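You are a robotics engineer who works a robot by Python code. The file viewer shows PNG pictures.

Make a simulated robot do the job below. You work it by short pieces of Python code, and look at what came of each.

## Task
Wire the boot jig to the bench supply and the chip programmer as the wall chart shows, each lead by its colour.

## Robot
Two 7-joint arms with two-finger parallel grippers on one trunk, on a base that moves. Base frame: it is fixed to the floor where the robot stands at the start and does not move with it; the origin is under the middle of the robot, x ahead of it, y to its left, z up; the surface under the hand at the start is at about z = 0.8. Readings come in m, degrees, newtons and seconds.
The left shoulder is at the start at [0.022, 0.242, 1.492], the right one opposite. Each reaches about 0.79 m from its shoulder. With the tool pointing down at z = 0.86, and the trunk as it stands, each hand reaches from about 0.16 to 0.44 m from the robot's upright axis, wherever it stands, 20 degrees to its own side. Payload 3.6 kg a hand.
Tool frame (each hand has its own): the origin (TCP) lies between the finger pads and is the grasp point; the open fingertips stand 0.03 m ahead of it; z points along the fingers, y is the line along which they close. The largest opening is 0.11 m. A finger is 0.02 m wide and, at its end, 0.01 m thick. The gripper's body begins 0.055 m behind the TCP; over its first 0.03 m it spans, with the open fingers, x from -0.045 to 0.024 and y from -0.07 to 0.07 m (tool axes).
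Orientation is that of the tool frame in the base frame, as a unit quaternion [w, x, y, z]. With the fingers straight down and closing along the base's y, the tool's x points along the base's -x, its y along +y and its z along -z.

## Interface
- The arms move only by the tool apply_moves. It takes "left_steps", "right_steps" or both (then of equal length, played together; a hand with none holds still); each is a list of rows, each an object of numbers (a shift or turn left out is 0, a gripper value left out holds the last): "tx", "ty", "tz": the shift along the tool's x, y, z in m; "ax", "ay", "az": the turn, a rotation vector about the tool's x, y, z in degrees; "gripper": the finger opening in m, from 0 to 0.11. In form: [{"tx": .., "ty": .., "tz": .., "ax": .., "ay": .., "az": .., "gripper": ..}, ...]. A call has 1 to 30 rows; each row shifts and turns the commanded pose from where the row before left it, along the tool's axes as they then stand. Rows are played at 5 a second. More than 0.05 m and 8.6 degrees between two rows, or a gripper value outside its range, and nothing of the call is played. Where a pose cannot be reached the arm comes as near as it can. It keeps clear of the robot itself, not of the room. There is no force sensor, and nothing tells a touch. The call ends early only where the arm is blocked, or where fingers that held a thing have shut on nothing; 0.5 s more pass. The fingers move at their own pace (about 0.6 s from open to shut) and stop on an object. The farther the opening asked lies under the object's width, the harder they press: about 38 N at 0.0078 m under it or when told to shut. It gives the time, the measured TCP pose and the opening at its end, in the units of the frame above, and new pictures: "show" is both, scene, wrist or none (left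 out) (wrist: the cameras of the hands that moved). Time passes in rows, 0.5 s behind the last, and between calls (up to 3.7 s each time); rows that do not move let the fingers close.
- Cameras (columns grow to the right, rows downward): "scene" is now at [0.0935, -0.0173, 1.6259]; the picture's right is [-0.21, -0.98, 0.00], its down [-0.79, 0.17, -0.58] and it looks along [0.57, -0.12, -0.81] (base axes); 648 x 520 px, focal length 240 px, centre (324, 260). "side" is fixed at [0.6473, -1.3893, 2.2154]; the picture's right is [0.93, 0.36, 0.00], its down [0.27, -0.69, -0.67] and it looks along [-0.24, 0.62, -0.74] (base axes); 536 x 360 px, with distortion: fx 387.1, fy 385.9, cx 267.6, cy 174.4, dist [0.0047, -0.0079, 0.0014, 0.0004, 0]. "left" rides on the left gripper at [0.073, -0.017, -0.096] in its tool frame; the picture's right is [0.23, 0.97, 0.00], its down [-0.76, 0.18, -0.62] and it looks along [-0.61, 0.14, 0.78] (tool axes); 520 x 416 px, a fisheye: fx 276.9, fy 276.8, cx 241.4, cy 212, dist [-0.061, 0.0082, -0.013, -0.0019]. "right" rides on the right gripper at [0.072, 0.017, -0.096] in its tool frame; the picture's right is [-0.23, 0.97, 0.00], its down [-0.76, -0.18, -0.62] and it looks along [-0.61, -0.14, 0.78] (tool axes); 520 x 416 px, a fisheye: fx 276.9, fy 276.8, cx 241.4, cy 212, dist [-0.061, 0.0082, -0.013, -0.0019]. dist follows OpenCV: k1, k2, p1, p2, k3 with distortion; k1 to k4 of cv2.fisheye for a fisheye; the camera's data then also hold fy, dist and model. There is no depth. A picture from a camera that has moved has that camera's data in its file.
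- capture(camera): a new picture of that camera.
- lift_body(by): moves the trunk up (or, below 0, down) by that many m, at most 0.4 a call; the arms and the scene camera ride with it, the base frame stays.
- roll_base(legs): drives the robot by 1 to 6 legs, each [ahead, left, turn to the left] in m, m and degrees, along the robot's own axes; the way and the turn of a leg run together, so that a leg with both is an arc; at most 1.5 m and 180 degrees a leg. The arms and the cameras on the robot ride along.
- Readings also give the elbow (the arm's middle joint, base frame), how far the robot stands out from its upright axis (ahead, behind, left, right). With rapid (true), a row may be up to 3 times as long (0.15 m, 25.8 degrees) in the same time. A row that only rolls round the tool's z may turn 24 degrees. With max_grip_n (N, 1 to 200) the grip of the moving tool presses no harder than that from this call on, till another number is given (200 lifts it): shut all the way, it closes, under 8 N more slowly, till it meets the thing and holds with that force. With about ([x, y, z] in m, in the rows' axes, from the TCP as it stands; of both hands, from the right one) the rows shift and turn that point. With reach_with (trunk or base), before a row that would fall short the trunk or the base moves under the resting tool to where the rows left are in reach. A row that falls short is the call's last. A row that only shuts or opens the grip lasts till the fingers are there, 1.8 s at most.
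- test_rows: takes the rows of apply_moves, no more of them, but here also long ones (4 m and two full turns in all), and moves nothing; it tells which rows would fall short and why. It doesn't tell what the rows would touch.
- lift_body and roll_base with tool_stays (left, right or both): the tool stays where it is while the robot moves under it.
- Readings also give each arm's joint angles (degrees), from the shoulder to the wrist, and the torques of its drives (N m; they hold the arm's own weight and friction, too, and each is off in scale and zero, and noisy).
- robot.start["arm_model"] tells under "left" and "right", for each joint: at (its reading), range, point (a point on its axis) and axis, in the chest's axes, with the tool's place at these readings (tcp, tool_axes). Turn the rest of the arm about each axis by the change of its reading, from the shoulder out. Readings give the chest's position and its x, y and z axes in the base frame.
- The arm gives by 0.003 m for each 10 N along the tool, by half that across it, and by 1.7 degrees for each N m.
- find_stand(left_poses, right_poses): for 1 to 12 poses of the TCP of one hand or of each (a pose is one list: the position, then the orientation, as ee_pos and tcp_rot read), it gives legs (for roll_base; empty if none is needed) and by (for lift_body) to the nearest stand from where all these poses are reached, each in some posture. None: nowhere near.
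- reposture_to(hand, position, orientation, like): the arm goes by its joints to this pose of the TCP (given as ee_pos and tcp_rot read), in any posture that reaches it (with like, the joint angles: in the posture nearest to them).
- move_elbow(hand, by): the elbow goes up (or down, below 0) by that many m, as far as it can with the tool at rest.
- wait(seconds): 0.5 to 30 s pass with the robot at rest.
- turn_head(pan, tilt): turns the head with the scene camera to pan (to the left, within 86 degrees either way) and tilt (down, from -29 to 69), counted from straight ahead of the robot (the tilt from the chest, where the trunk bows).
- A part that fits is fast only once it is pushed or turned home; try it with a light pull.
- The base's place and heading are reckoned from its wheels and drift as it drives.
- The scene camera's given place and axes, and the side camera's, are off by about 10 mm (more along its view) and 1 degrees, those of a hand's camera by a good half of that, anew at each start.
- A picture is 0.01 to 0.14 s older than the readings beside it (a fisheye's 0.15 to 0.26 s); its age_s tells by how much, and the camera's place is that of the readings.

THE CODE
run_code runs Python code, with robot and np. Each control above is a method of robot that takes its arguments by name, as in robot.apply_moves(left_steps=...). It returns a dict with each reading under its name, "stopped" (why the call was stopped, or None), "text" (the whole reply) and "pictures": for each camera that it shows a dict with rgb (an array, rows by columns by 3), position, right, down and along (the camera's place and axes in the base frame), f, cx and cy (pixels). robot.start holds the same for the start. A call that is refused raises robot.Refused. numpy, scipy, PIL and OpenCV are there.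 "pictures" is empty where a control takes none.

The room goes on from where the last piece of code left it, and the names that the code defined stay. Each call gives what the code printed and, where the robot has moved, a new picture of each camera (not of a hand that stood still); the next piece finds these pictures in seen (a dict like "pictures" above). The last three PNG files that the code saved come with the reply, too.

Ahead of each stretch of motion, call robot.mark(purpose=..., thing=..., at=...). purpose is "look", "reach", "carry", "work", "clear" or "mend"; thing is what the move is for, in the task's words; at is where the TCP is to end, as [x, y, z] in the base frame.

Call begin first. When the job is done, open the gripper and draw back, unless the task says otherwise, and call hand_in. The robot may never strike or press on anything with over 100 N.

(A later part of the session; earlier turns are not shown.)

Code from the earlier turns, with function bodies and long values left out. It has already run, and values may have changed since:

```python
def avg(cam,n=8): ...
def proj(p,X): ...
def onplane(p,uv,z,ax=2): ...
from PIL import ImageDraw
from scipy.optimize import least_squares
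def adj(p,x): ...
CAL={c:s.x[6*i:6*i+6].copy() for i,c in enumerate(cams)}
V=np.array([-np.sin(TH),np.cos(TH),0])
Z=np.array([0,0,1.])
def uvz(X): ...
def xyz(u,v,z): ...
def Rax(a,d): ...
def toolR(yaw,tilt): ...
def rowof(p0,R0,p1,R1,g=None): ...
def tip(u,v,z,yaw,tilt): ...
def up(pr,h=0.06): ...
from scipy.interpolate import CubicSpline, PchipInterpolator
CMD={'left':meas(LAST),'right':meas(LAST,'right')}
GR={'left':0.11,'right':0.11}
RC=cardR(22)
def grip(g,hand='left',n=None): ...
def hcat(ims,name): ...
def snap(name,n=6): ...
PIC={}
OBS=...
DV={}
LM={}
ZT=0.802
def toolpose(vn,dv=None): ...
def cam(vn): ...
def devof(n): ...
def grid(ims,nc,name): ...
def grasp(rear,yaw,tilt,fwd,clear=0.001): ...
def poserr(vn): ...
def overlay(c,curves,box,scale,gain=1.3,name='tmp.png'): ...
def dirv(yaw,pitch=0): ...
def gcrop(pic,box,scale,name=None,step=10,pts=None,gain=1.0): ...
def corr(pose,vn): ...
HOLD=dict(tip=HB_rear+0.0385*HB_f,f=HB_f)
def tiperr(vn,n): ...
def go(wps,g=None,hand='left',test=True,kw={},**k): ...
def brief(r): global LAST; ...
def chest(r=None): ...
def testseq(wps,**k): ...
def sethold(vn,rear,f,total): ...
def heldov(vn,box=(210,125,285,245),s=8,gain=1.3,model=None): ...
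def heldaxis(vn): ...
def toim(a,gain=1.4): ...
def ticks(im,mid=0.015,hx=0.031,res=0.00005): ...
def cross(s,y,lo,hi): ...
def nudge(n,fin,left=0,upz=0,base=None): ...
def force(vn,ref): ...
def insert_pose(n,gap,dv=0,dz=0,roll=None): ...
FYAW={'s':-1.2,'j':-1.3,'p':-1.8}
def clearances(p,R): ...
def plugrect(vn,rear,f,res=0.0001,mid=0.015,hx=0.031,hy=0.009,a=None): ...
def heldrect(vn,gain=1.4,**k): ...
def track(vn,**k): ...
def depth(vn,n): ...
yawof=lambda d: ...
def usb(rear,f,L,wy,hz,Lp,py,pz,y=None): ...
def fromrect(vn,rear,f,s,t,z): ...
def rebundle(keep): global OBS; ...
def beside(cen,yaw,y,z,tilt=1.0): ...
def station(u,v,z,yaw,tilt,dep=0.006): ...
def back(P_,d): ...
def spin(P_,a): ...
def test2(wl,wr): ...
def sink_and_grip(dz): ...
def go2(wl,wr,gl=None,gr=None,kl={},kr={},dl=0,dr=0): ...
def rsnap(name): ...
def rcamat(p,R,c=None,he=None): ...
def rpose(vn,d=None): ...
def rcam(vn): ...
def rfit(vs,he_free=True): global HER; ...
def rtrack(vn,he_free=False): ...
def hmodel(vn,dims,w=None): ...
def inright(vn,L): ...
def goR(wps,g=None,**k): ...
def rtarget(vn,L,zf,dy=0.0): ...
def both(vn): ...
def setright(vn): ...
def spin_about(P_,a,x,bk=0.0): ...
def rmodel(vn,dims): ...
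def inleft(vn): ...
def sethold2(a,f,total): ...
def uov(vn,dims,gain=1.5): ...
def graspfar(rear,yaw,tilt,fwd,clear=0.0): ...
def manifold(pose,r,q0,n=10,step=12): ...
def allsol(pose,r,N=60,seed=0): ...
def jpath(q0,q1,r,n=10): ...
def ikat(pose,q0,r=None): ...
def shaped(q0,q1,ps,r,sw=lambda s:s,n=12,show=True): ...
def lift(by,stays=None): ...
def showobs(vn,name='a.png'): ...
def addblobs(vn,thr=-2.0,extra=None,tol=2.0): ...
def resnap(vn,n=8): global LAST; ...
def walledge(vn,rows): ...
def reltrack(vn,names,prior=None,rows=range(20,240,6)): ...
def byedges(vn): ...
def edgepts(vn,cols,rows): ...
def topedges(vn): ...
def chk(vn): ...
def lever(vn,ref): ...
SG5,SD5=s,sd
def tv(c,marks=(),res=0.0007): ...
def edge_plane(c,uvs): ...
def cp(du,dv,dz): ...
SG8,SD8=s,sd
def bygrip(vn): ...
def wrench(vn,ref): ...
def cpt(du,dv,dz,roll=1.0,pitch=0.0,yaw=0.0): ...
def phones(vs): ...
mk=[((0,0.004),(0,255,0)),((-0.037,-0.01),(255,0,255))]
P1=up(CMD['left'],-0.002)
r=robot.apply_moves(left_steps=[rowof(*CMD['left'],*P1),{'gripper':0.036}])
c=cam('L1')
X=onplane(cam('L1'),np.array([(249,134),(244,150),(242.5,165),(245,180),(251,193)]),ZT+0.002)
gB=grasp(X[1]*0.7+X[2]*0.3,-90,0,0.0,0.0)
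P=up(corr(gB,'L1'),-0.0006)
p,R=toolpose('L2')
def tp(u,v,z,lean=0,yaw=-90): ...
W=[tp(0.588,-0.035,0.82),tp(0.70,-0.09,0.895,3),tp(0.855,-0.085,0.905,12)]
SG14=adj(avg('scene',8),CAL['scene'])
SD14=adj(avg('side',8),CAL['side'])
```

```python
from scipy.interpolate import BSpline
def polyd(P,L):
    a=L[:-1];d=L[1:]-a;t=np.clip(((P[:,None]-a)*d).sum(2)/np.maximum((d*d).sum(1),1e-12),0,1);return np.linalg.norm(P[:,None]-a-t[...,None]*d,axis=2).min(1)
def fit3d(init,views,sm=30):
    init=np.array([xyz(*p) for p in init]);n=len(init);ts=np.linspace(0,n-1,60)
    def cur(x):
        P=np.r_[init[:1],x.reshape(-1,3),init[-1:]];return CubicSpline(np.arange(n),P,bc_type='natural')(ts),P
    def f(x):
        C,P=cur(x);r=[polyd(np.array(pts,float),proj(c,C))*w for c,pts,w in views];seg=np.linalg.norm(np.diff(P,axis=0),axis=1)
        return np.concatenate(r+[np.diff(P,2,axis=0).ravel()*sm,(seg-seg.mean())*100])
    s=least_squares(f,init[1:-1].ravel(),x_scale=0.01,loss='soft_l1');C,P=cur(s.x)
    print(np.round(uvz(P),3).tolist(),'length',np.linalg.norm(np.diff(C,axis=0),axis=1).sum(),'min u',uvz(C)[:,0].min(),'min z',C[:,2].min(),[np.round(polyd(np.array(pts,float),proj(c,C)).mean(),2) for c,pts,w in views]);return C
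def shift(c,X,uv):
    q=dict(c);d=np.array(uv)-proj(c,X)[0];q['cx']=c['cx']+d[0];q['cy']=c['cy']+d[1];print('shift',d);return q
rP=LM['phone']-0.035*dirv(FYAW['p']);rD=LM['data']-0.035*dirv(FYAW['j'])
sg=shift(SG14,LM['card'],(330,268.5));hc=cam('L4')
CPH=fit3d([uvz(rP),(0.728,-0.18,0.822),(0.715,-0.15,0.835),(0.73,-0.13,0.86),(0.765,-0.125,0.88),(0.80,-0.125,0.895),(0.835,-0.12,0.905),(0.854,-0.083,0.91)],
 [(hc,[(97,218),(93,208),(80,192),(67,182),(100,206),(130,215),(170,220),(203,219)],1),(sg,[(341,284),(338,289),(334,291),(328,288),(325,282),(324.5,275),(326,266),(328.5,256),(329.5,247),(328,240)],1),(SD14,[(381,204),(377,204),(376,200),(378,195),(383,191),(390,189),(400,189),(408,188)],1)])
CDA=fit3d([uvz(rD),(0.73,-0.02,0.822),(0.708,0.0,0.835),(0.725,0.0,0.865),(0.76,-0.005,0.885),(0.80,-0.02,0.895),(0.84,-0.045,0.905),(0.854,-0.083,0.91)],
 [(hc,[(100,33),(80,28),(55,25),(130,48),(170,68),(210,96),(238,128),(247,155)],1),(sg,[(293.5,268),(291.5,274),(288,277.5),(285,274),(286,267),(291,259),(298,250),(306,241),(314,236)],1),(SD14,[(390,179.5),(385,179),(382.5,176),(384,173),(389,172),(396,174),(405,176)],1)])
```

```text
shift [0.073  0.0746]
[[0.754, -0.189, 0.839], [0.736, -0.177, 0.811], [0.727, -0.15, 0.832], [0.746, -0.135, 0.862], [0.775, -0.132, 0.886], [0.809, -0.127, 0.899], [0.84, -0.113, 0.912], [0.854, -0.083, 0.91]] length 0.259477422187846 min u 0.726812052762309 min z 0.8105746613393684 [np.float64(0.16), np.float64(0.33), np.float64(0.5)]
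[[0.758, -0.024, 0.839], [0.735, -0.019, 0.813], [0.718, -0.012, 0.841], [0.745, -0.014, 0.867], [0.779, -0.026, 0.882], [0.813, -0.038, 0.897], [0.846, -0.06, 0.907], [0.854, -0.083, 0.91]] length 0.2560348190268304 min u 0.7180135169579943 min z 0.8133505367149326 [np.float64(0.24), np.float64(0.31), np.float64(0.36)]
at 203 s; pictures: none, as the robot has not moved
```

```python
W=[tp(0.895,-0.082,0.892,15),tp(0.908,-0.081,0.862,16)]
robot.mark(purpose='mend',thing='blue lead (lay its slack back between jig and programmer)',at=[float(x) for x in W[-1][0]])
go(W,vmax=.015,blend=.015)
snap('L5',8);track('L5');force('L5','L4')
SG15=adj(avg('scene',8),CAL['scene']);SD15=adj(avg('side',8),CAL['side'])
hcat([gcrop(SG15,(220,215,380,335),5,None,20,None,1.2),gcrop(SD15,(335,130,435,230),6,None,20,None,1.2)],'a.png')
```

```text
t 204.9 stopped None w 0.0018 q [33.8, 55.5, -39.8, 68.5, 75.0, -73.4, -34.5] tau [11.2, 9.37, 5.02, 0.72, -0.14, 0.03, 0.25] elbow [0.59 0.04 1.16]
  rows 7 tcp uvz [ 0.8975 -0.081   0.8965] err mm/deg [-2.2291 -0.0343  5.6621] [-0.4077 -0.1285 -0.3141]
L5 tracked 2 []
  push N (u,v,z) [ 0.5  0.2 -1.3] lag mm [ 0.2 -0.8  0.8]
at 205 s; pictures: scene, left, side, a.png
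```

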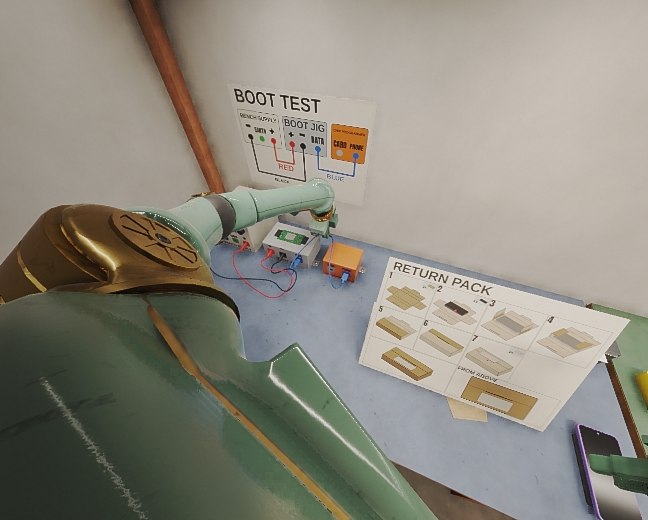

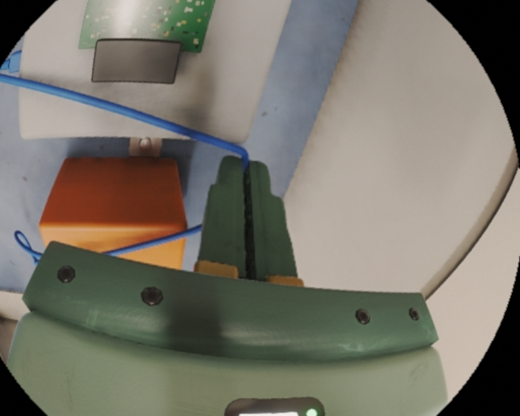

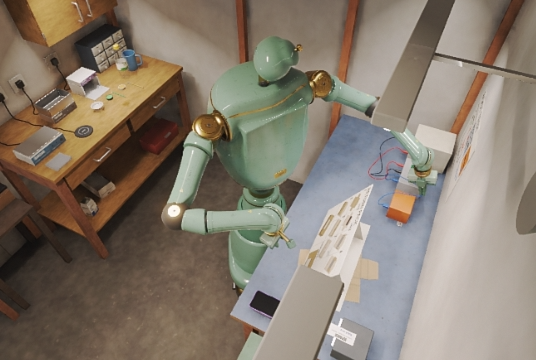

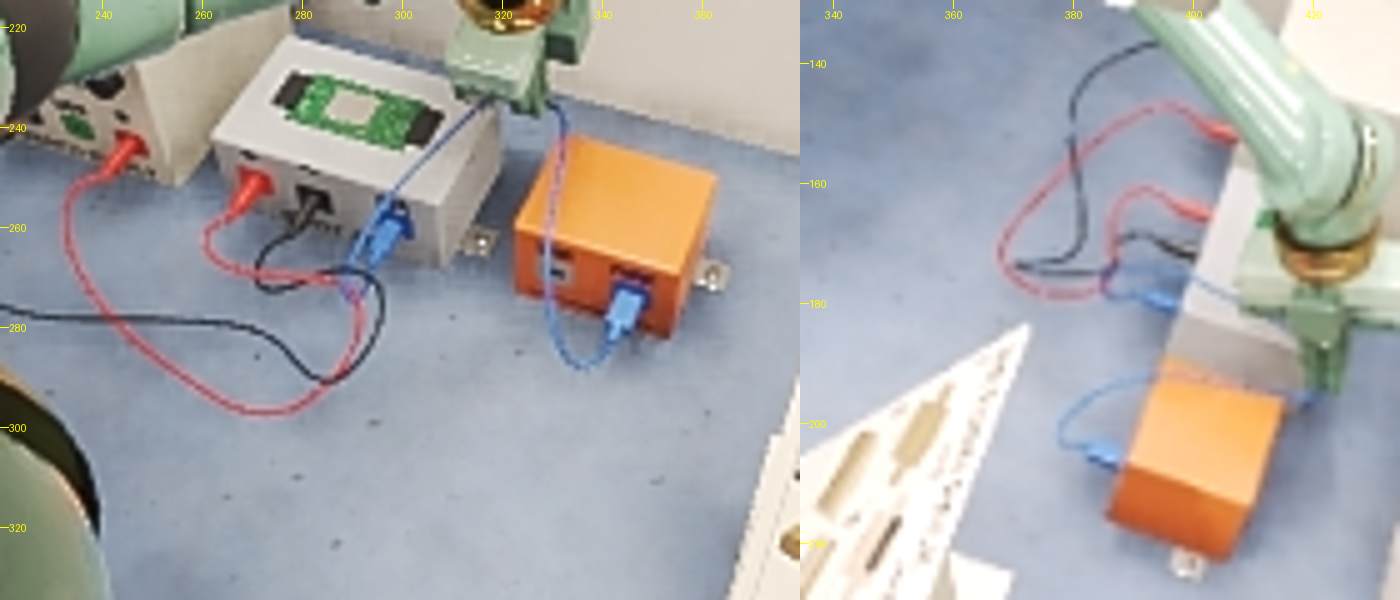

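```python
W=[tp(0.903,-0.081,0.905,14),tp(0.83,-0.075,0.925,8)]
robot.mark(purpose='clear',thing='blue lead',at=[float(x) for x in W[-1][0]])
grip(0.013)
go(W,vmax=.016,blend=.02)
snap('L6',8);track('L6')
SG16=adj(avg('scene',8),CAL['scene']);SD16=adj(avg('side',8),CAL['side'])
hcat([gcrop(SG16,(200,215,380,335),5,None,20,None,1.2),gcrop(SD16,(335,130,435,230),6,None,20,None,1.2)],'a.png')
gcrop(PIC['L6'],(0,0,400,300),3,'b.png',20,None,1.1)
```

```text
t 205.5 stopped None w 0.0126 q [33.8, 55.5, -39.8, 68.4, 75.0, -73.4, -34.6] tau [12.4, 9.18, 5.03, 0.75, -0.07, 0.06, 0.17] elbow [0.59 0.04 1.16]
  err [-2.1636  0.3728  5.2621] [-0.4077 -0.1285 -0.3141]
t 207.8 stopped None w 0.0126 q [28.0, 71.0, -39.1, 92.5, 90.9, -85.1, -19.4] tau [10.0, 10.02, 6.37, -0.36, 0.1, -0.17, 0.1] elbow [0.58 0.1  1.22]
  rows 10 tcp uvz [ 0.8246 -0.074   0.9576] err mm/deg [-1.1874  0.9674  2.892 ] [-0.6057 -0.4687 -0.1003]
L6 tracked 6 []
at 208 s; pictures: scene, left, side, a.png, b.png
```

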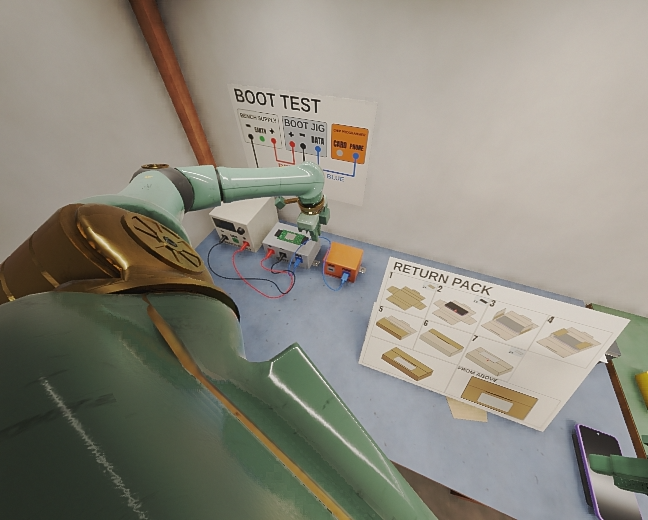

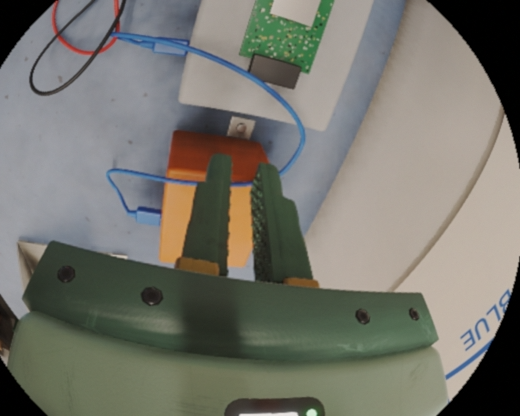

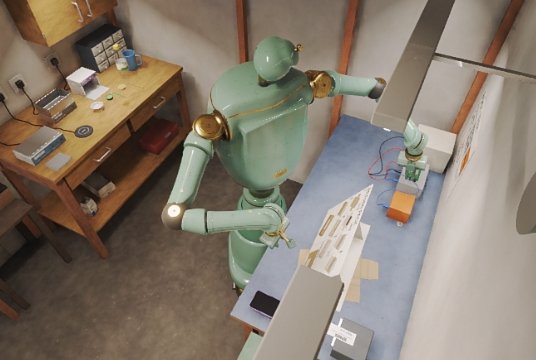

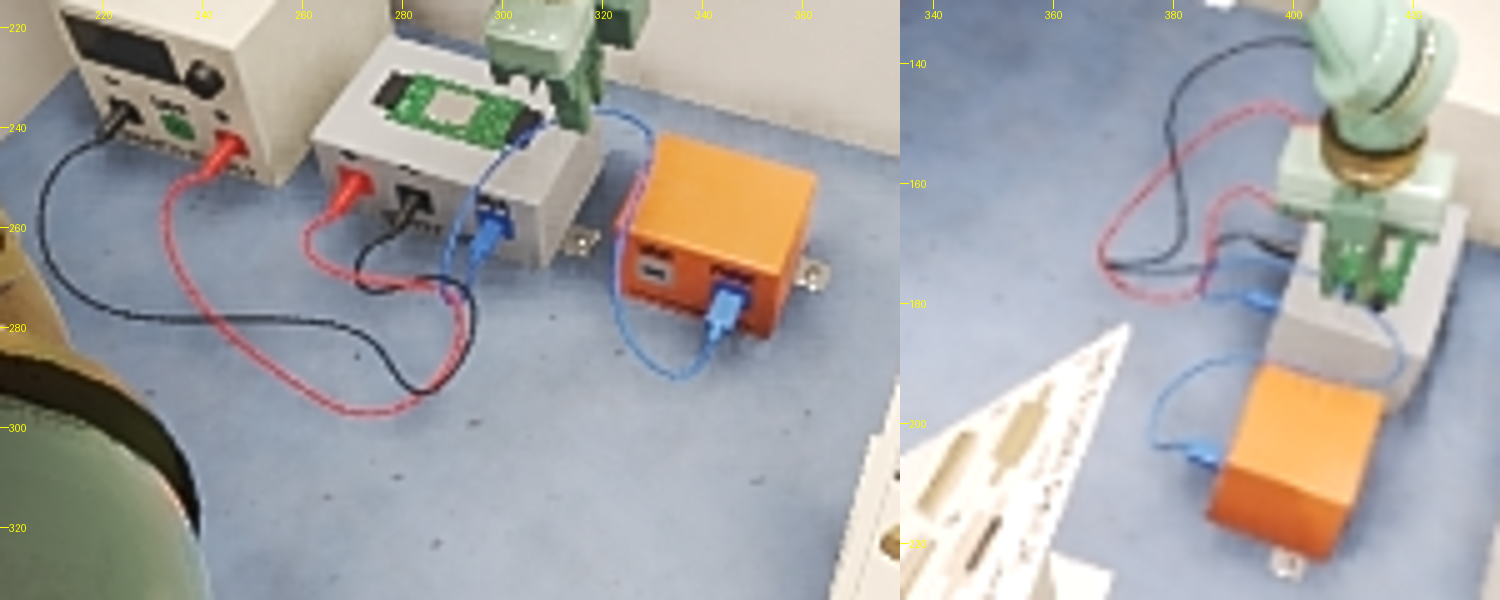

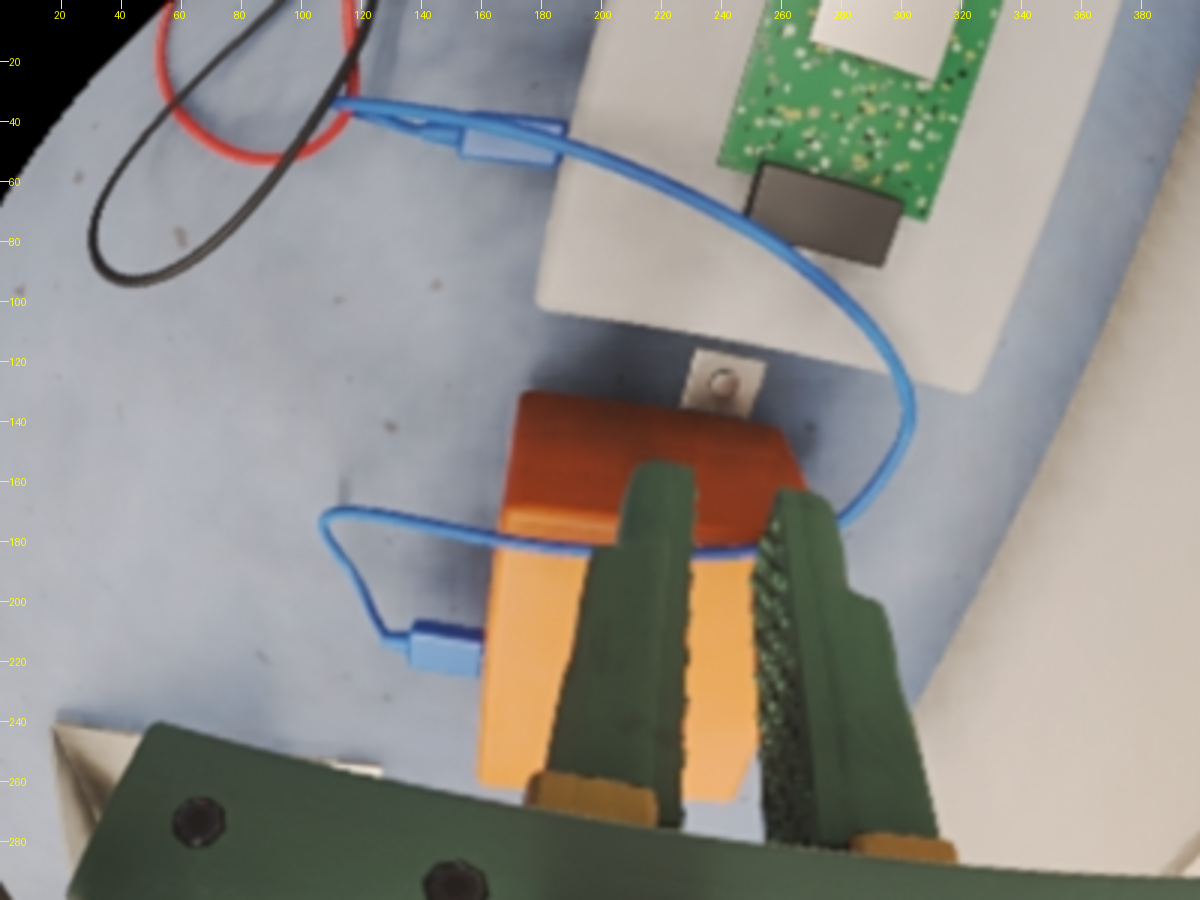

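```python
SG16=adj(avg('scene',20),CAL['scene']);SD16=adj(avg('side',20),CAL['side'])
hcat([gcrop(SG16,(235,245,305,305),12,None,10,None,1.2),gcrop(SD16,(360,145,410,190),14,None,10,None,1.2)],'a.png')
hc=cam('L6');rK=LM['jBlk']-0.036*dirv(FYAW['j']);rR=LM['jRed']-0.036*dirv(FYAW['j'])
eK=uvz(onplane(SG16,np.array([(255,278.3)]),ZT+0.002)[0]);eR=uvz(onplane(SG16,np.array([(255,289.5)]),ZT+0.002)[0]);print(eK,eR)
CK=fit3d([uvz(rK),(0.73,0.045,0.835),(0.715,0.01,0.84),(0.70,-0.025,0.845),(0.675,-0.05,0.83),(0.655,-0.03,0.808),(0.675,0.02,0.806),(0.695,0.06,0.802),eK],
 [(hc,[(123,0),(112,28),(92,57),(70,81),(45,94),(31,82),(38,60),(57,35),(92,0)],1),(SG16,[(273,264),(271,269),(275,273),(281,271),(287,270),(292,273),(294.5,279),(292,287),(284,293),(277,286),(270,280),(262,278.5)],1),(SD16,[(392,169),(387,171),(384,174),(376,174.5),(369,173.5),(376,173),(381,169),(381.5,164)],1)])
CR=fit3d([uvz(rR),(0.73,0.09,0.833),(0.722,0.055,0.825),(0.725,0.015,0.825),(0.715,-0.022,0.825),(0.68,-0.015,0.81),(0.655,0.02,0.802),(0.645,0.06,0.802),eR],
 [(hc,[(115,0),(117,25),(110,43),(88,53),(66,45),(54,22),(55,3)],1),(SG16,[(262,259),(260.5,264),(266,269),(276,271),(286,272),(291,276),(291,285),(285,293),(274,297),(264,295)],1),(SD16,[(392,161),(387,164),(386,170),(385,177),(379,179),(371,176),(367.5,170),(371,164)],1)])
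CPH=fit3d([uvz(rP),(0.735,-0.175,0.81),(0.725,-0.14,0.815),(0.74,-0.115,0.84),(0.775,-0.11,0.865),(0.81,-0.11,0.87),(0.845,-0.10,0.87),(0.875,-0.08,0.875)],
 [(hc,[(125,205),(117,188),(107,174),(115,169),(140,174),(165,180),(190,183),(240,184)],1),(SG16,[(341,285),(335,290),(328,287),(323,277),(322.5,266),(324.5,256),(328,248)],1),(SD16,[(381,204),(377,204),(376.5,200),(379,194),(384,190.5),(391,189)],1)])
```

```text
[0.6951 0.09   0.8014] [0.6567 0.0674 0.8014]
[[0.759, 0.037, 0.839], [0.729, 0.047, 0.815], [0.734, 0.004, 0.834], [0.715, -0.044, 0.863], [0.669, -0.058, 0.853], [0.661, -0.026, 0.83], [0.69, 0.006, 0.812], [0.701, 0.046, 0.809], [0.695, 0.09, 0.801]] length 0.381623629716997 min u 0.6576745292235466 min z 0.8014471218900809 [np.float64(0.33), np.float64(0.37), np.float64(0.66)]
[[0.76, 0.082, 0.839], [0.726, 0.077, 0.85], [0.717, 0.041, 0.839], [0.732, 0.005, 0.834], [0.725, -0.028, 0.826], [0.689, -0.032, 0.807], [0.659, -0.01, 0.8], [0.647, 0.029, 0.801], [0.657, 0.067, 0.801]] length 0.3151224204297995 min u 0.6473111995136853 min z 0.8000516161496237 [np.float64(0.09), np.float64(0.34), np.float64(0.78)]
[[0.754, -0.189, 0.839], [0.739, -0.179, 0.813], [0.731, -0.148, 0.829], [0.749, -0.126, 0.855], [0.78, -0.117, 0.876], [0.817, -0.116, 0.882], [0.853, -0.109, 0.881], [0.875, -0.08, 0.875]] length 0.26230695936913834 min u 0.7306736449775447 min z 0.8123872730702877 [np.float64(0.2), np.float64(0.33), np.float64(0.46)]
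at 208 s; pictures: a.png
```

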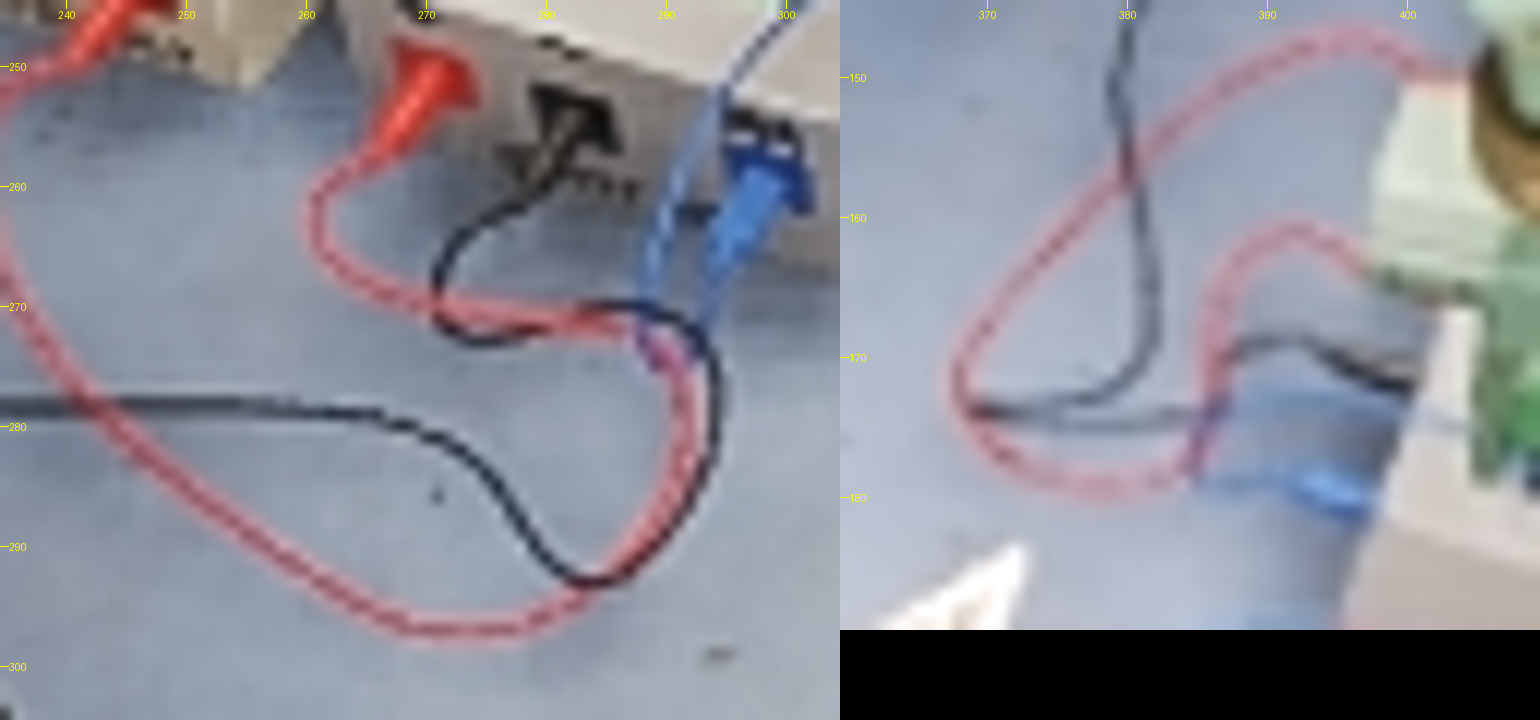

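```python
def plugtop(vn,k,dz=0.004,g=1.3):
    n=dirv(FYAW[devof(k)]);im=ticks(toim(plugrect(vn,LM[k]-0.026*n+dz*Z,n,res=0.0001,hy=0.016),g),res=0.0001);ImageDraw.Draw(im).text((2,24),vn+' '+k,fill=(255,0,255));return im
for vn in ('L4','L6'):
    addblobs(vn,tol=1.2);print(vn,len(OBS[vn]),uvz(DV[vn][:3])*1e3)
grid([plugtop(v,'data') for v in ('G6','L6','G1','L4','D9','L1')],2,'a.png')
grid([plugtop(v,k,dz,g) for v,k,dz,g in (('E7','phone',.0045,2),('L6','phone',.0045,1.3),('G6','jBlk',0,2.5),('L1','jBlk',0,2))],2,'b.png')
CDA=fit3d([uvz(rD),(0.735,-0.02,0.815),(0.718,-0.012,0.84),(0.745,-0.014,0.867),(0.779,-0.02,0.882),(0.813,-0.028,0.89),(0.85,-0.045,0.885),(0.875,-0.08,0.875)],
 [(cam('L6'),[(137,42),(122,37),(110,33),(140,36),(170,43),(210,57),(250,75),(280,100),(298,125)],1),(SG16,[(293.5,268),(291.5,273),(289,275),(288,270),(289,263),(293,254),(299,246),(308,239)],1),(SD16,[(390,179),(386,178.5),(384.5,176),(387,173.5),(392,173),(398,174.5)],1)])
```

```text
L4 9 [-1.0172 -1.2718 -0.3769]
L6 14 [ 3.536  -0.2153 -1.2267]
[[0.758, -0.024, 0.839], [0.736, -0.02, 0.82], [0.735, -0.014, 0.852], [0.768, -0.016, 0.871], [0.804, -0.023, 0.882], [0.839, -0.033, 0.88], [0.871, -0.055, 0.89], [0.875, -0.08, 0.875]] length 0.25271276934097625 min u 0.7307262764800528 min z 0.8192175787108005 [np.float64(0.16), np.float64(0.43), np.float64(0.46)]
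at 208 s; pictures: a.png, b.png
```

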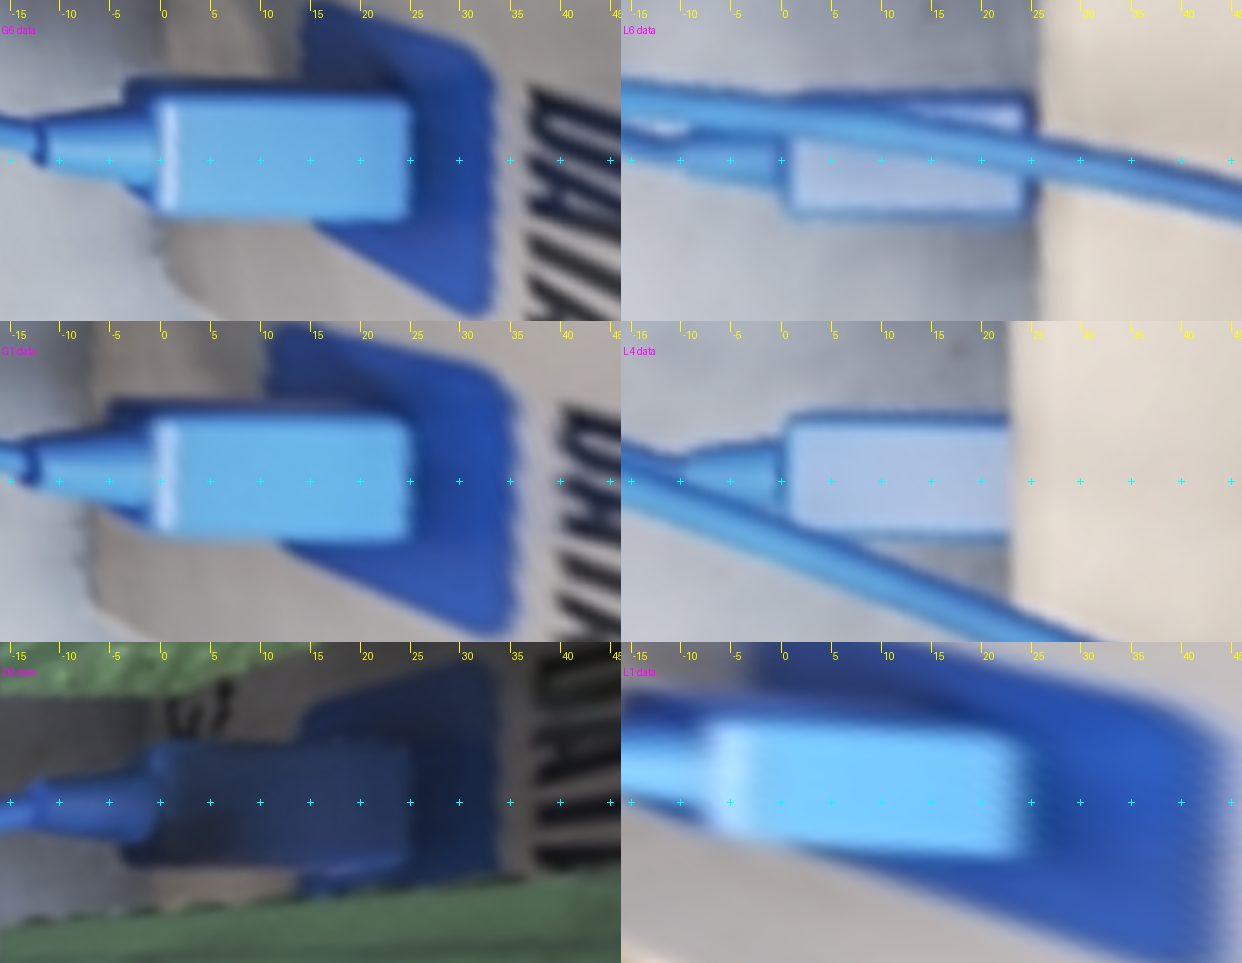

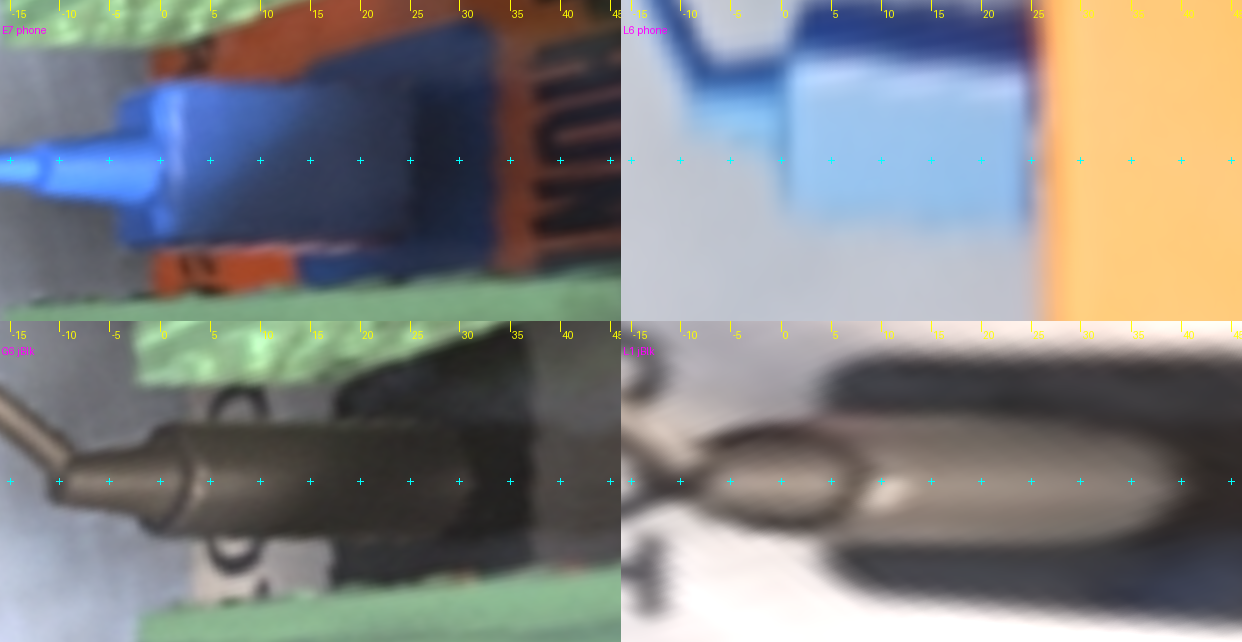

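```python
HOLD.clear();HOLD.update(tip=np.array([-0.0313+0.006,0,0.022]),f=np.array([-1.,0,0]),total=0.0313)
gD=insert_pose('data',-0.0058)
robot.mark(purpose='mend',thing='blue lead at jig DATA (press home again)',at=[float(x) for x in gD[0]])
print(testseq([up(gD,0.056),gD,nudge('data',12,base=gD)]))
go([up(gD,0.056)],g=0.031,vmax=.02,wmax=8)
snap('R1',8);track('R1');print(poserr('R1'))
c=cam('R1');gcrop(c,(140,60,400,280),4.5,'a.png',10,None,1.3)
grid([plugtop('R1','data'),plugtop('G6','data'),plugtop('R1','jBlk',0,2),plugtop('G6','jBlk',0,2.5),plugtop('R1','jRed',0),plugtop('G6','jRed',0)],2,'b.png')
```

```text
every row is in reach
t 211.0 stopped None w 0.0306 q [19.2, 77.9, -42.2, 92.7, 97.8, -76.6, 61.7] tau [7.69, 12.13, 5.52, -0.4, 0.2, -0.08, 0.22] elbow [0.56 0.13 1.24]
  rows 13 tcp uvz [ 0.7717 -0.0254  0.9201] err mm/deg [-2.2983 -1.4821  2.6895] [-0.4579 -0.0144 -0.1025]
R1 tracked 14 ['card', 'jRed', 'phone', 'sBlk', 'sGrn', 'sRed']
(array([-0.0007, -0.0006,  0.0024]), array([-0.0069, -0.0003, -0.0046]))
at 211 s; pictures: scene, left, side, a.png, b.png
```

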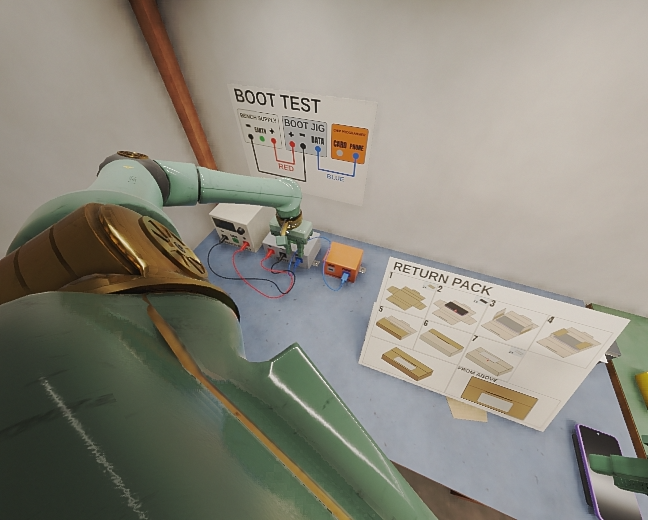

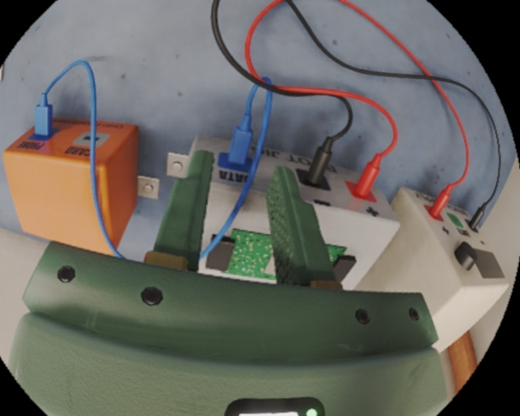

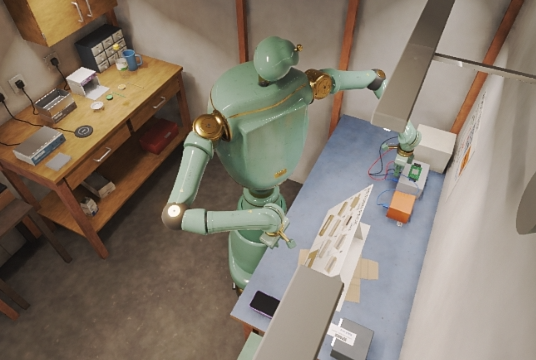

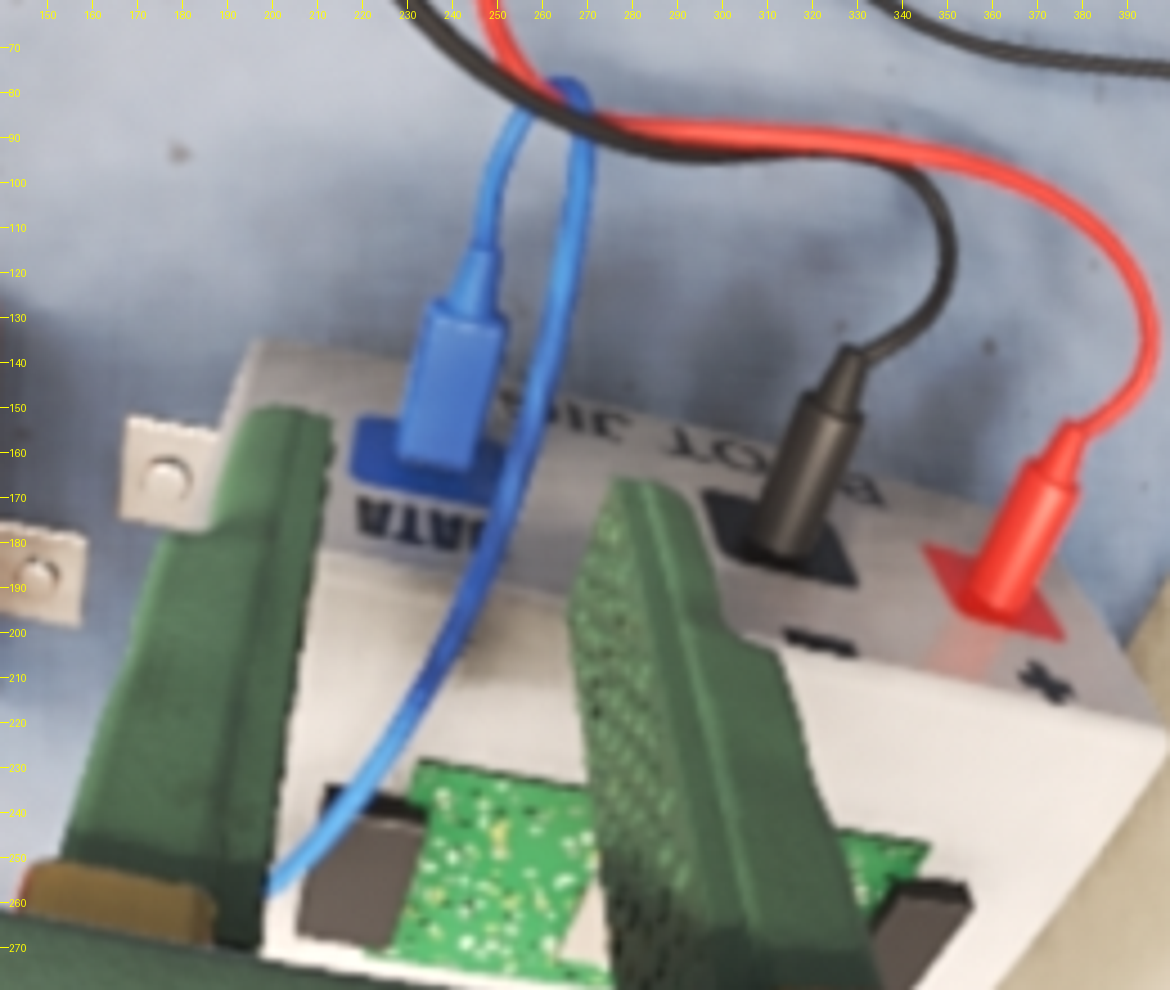

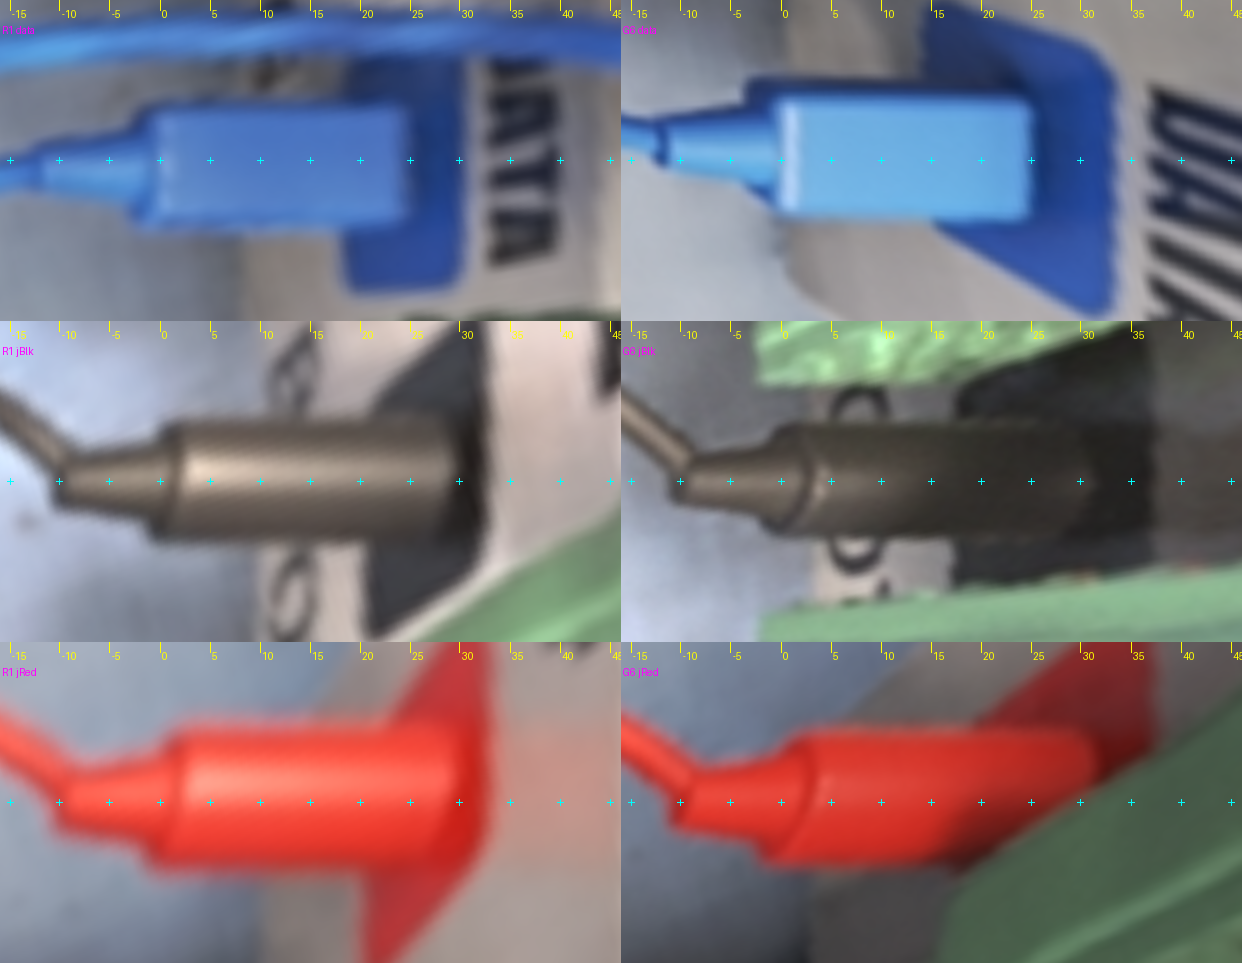

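```python
def about_sock(pose,k,pitch):
    a=np.cross(Z,dirv(FYAW[devof(k)]));Rt=Rax(a,-pitch);o=LM[k]+0.003*dirv(FYAW[devof(k)]);return o+Rt@(pose[0]-o),Rt@pose[1]
gDt=about_sock(gD,'data',2.5);print(uvz(gDt[0]-gD[0]),uvz(gDt[1]@HOLD['f']))
go([corr(nudge('data',0,-0.4,0,base=gDt),'R1')],g=0.026,vmax=.018,gspan=(0.6,0.7))
snap('R2');track('R2');tiperr('R2','data')
USBCf=dict(L=0.0243,wy=0.013,hz=0.008,Lp=0.007,py=0.0083,pz=0.0026)
b=(200,130,290,240);hcat([overlay(cam('R2'),hmodel('R2',USBCf)[:-2],b,7,1.6),gcrop(PIC['R2'],b,7,None,10,None,1.6)],'a.png')
grid([plugtop('R2','data',g=2),plugtop('D9','data',g=2)],2,'b.png')
```

```text
[-0.0009  0.     -0.001 ] [ 0.9988 -0.0227  0.0436]
t 212.5 stopped None w 0.026 q [17.0, 70.5, -43.8, 85.2, 88.2, -69.3, 59.0] tau [8.43, 11.24, 5.24, -0.25, 0.08, -0.08, 0.26] elbow [0.56 0.12 1.2 ]
  rows 6 tcp uvz [ 0.7736 -0.0229  0.86  ] err mm/deg [-0.142   0.6974  1.995 ] [-0.3859  0.1537 -0.03  ]
R2 tracked 13 ['card', 'jRed', 'sBlk', 'sGrn', 'sRed']
R2 tip in 6.7 left -0.09 up 0.92 mm; yaw 0.21 pitch 2.31 roll 0.08
at 212 s; pictures: scene, left, side, a.png, b.png
```

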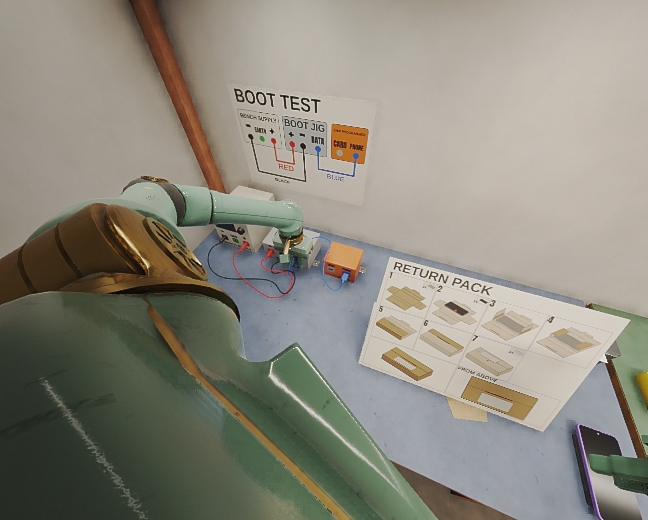

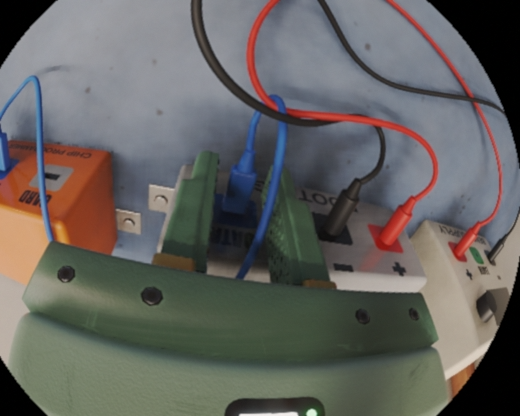

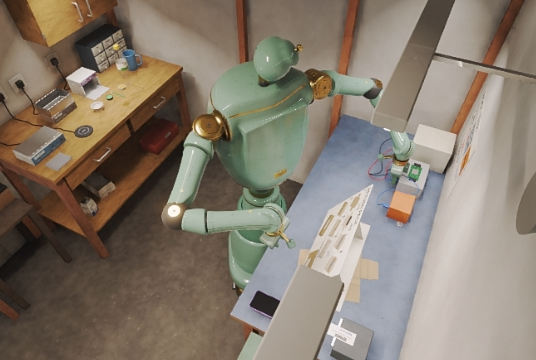

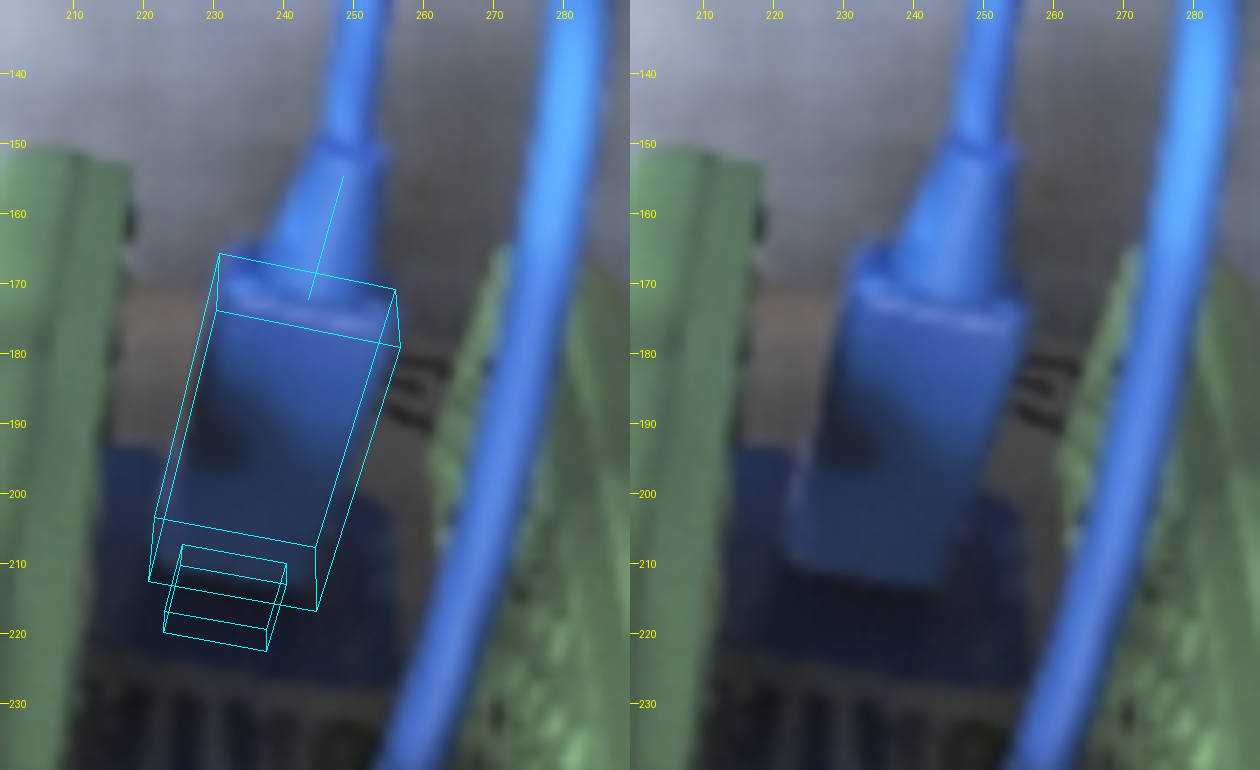

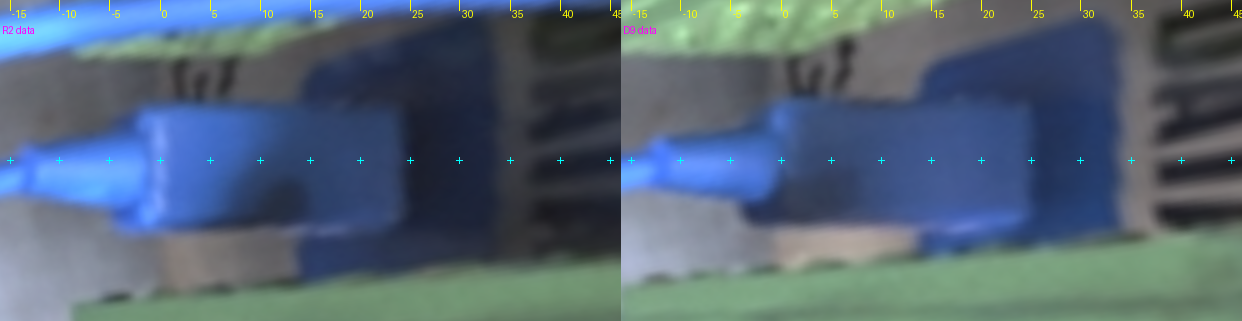

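```python
grip(0);snap('R3');track('R3');tiperr('R3','data');force('R3','R2')
P=nudge('data',7.5,0.3,0,base=about_sock(CMD['left'],'data',-1.7))
go([P],vmax=.005)
snap('R4');track('R4');tiperr('R4','data');force('R4','R2')
for v in ('D5','D6','D7','D8'):print(v,end='');force(v,'D2')
grid([plugtop(v,'data',g=2.6) for v in ('R3','D7','R4','D8')],2,'b.png')
```

```text
t 213.0 stopped None w 0.0115 q [16.7, 70.7, -43.6, 85.3, 88.4, -68.7, 58.5] tau [8.32, 12.16, 5.63, -0.06, 0.13, 0.0, 0.2] elbow [0.56 0.11 1.2 ]
  err [0.0402 0.9138 2.395 ] [-0.6097 -0.0836  0.079 ]
R3 tracked 14 ['card', 'jRed', 'sBlk', 'sGrn', 'sRed']
R3 tip in 6.7 left -0.31 up -0.87 mm; yaw 0.29 pitch 2.50 roll -0.31
  push N (u,v,z) [-0.2 -0.1  1.6] lag mm [-0.  -0.1 -1.9]
t 214.1 stopped None w 0.0115 q [18.9, 69.2, -43.8, 82.6, 91.3, -72.9, 57.2] tau [13.46, 12.56, 9.15, -1.58, -0.91, 1.12, 0.19] elbow [0.56 0.11 1.19]
  rows 4 tcp uvz [ 0.7752 -0.0241  0.8609] err mm/deg [-6.6028 -0.5867  2.2278] [-0.3829  0.6356 -0.125 ]
R4 tracked 16 ['card', 'jRed', 'sBlk', 'sGrn', 'sRed']
R4 tip in 7.4 left -0.18 up -1.22 mm; yaw 0.19 pitch 0.25 roll 0.05
  push N (u,v,z) [10.6 -1.2  0.2] lag mm [-6.5 -0.2 -1.9]
D5  push N (u,v,z) [17.3 -0.1 -1.9] lag mm [-8.   0.2  0.5]
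D6  push N (u,v,z) [23.  -1.  -2.8] lag mm [-10.3   0.2   0.6]
D7  push N (u,v,z) [-0.4  1.   0.8] lag mm [ 1.9 -0.1  0.3]
D8  push N (u,v,z) [-4.6  0.5  1.1] lag mm [ 3.1 -0.1  0.2]
at 214 s; pictures: scene, left, side, b.png
```

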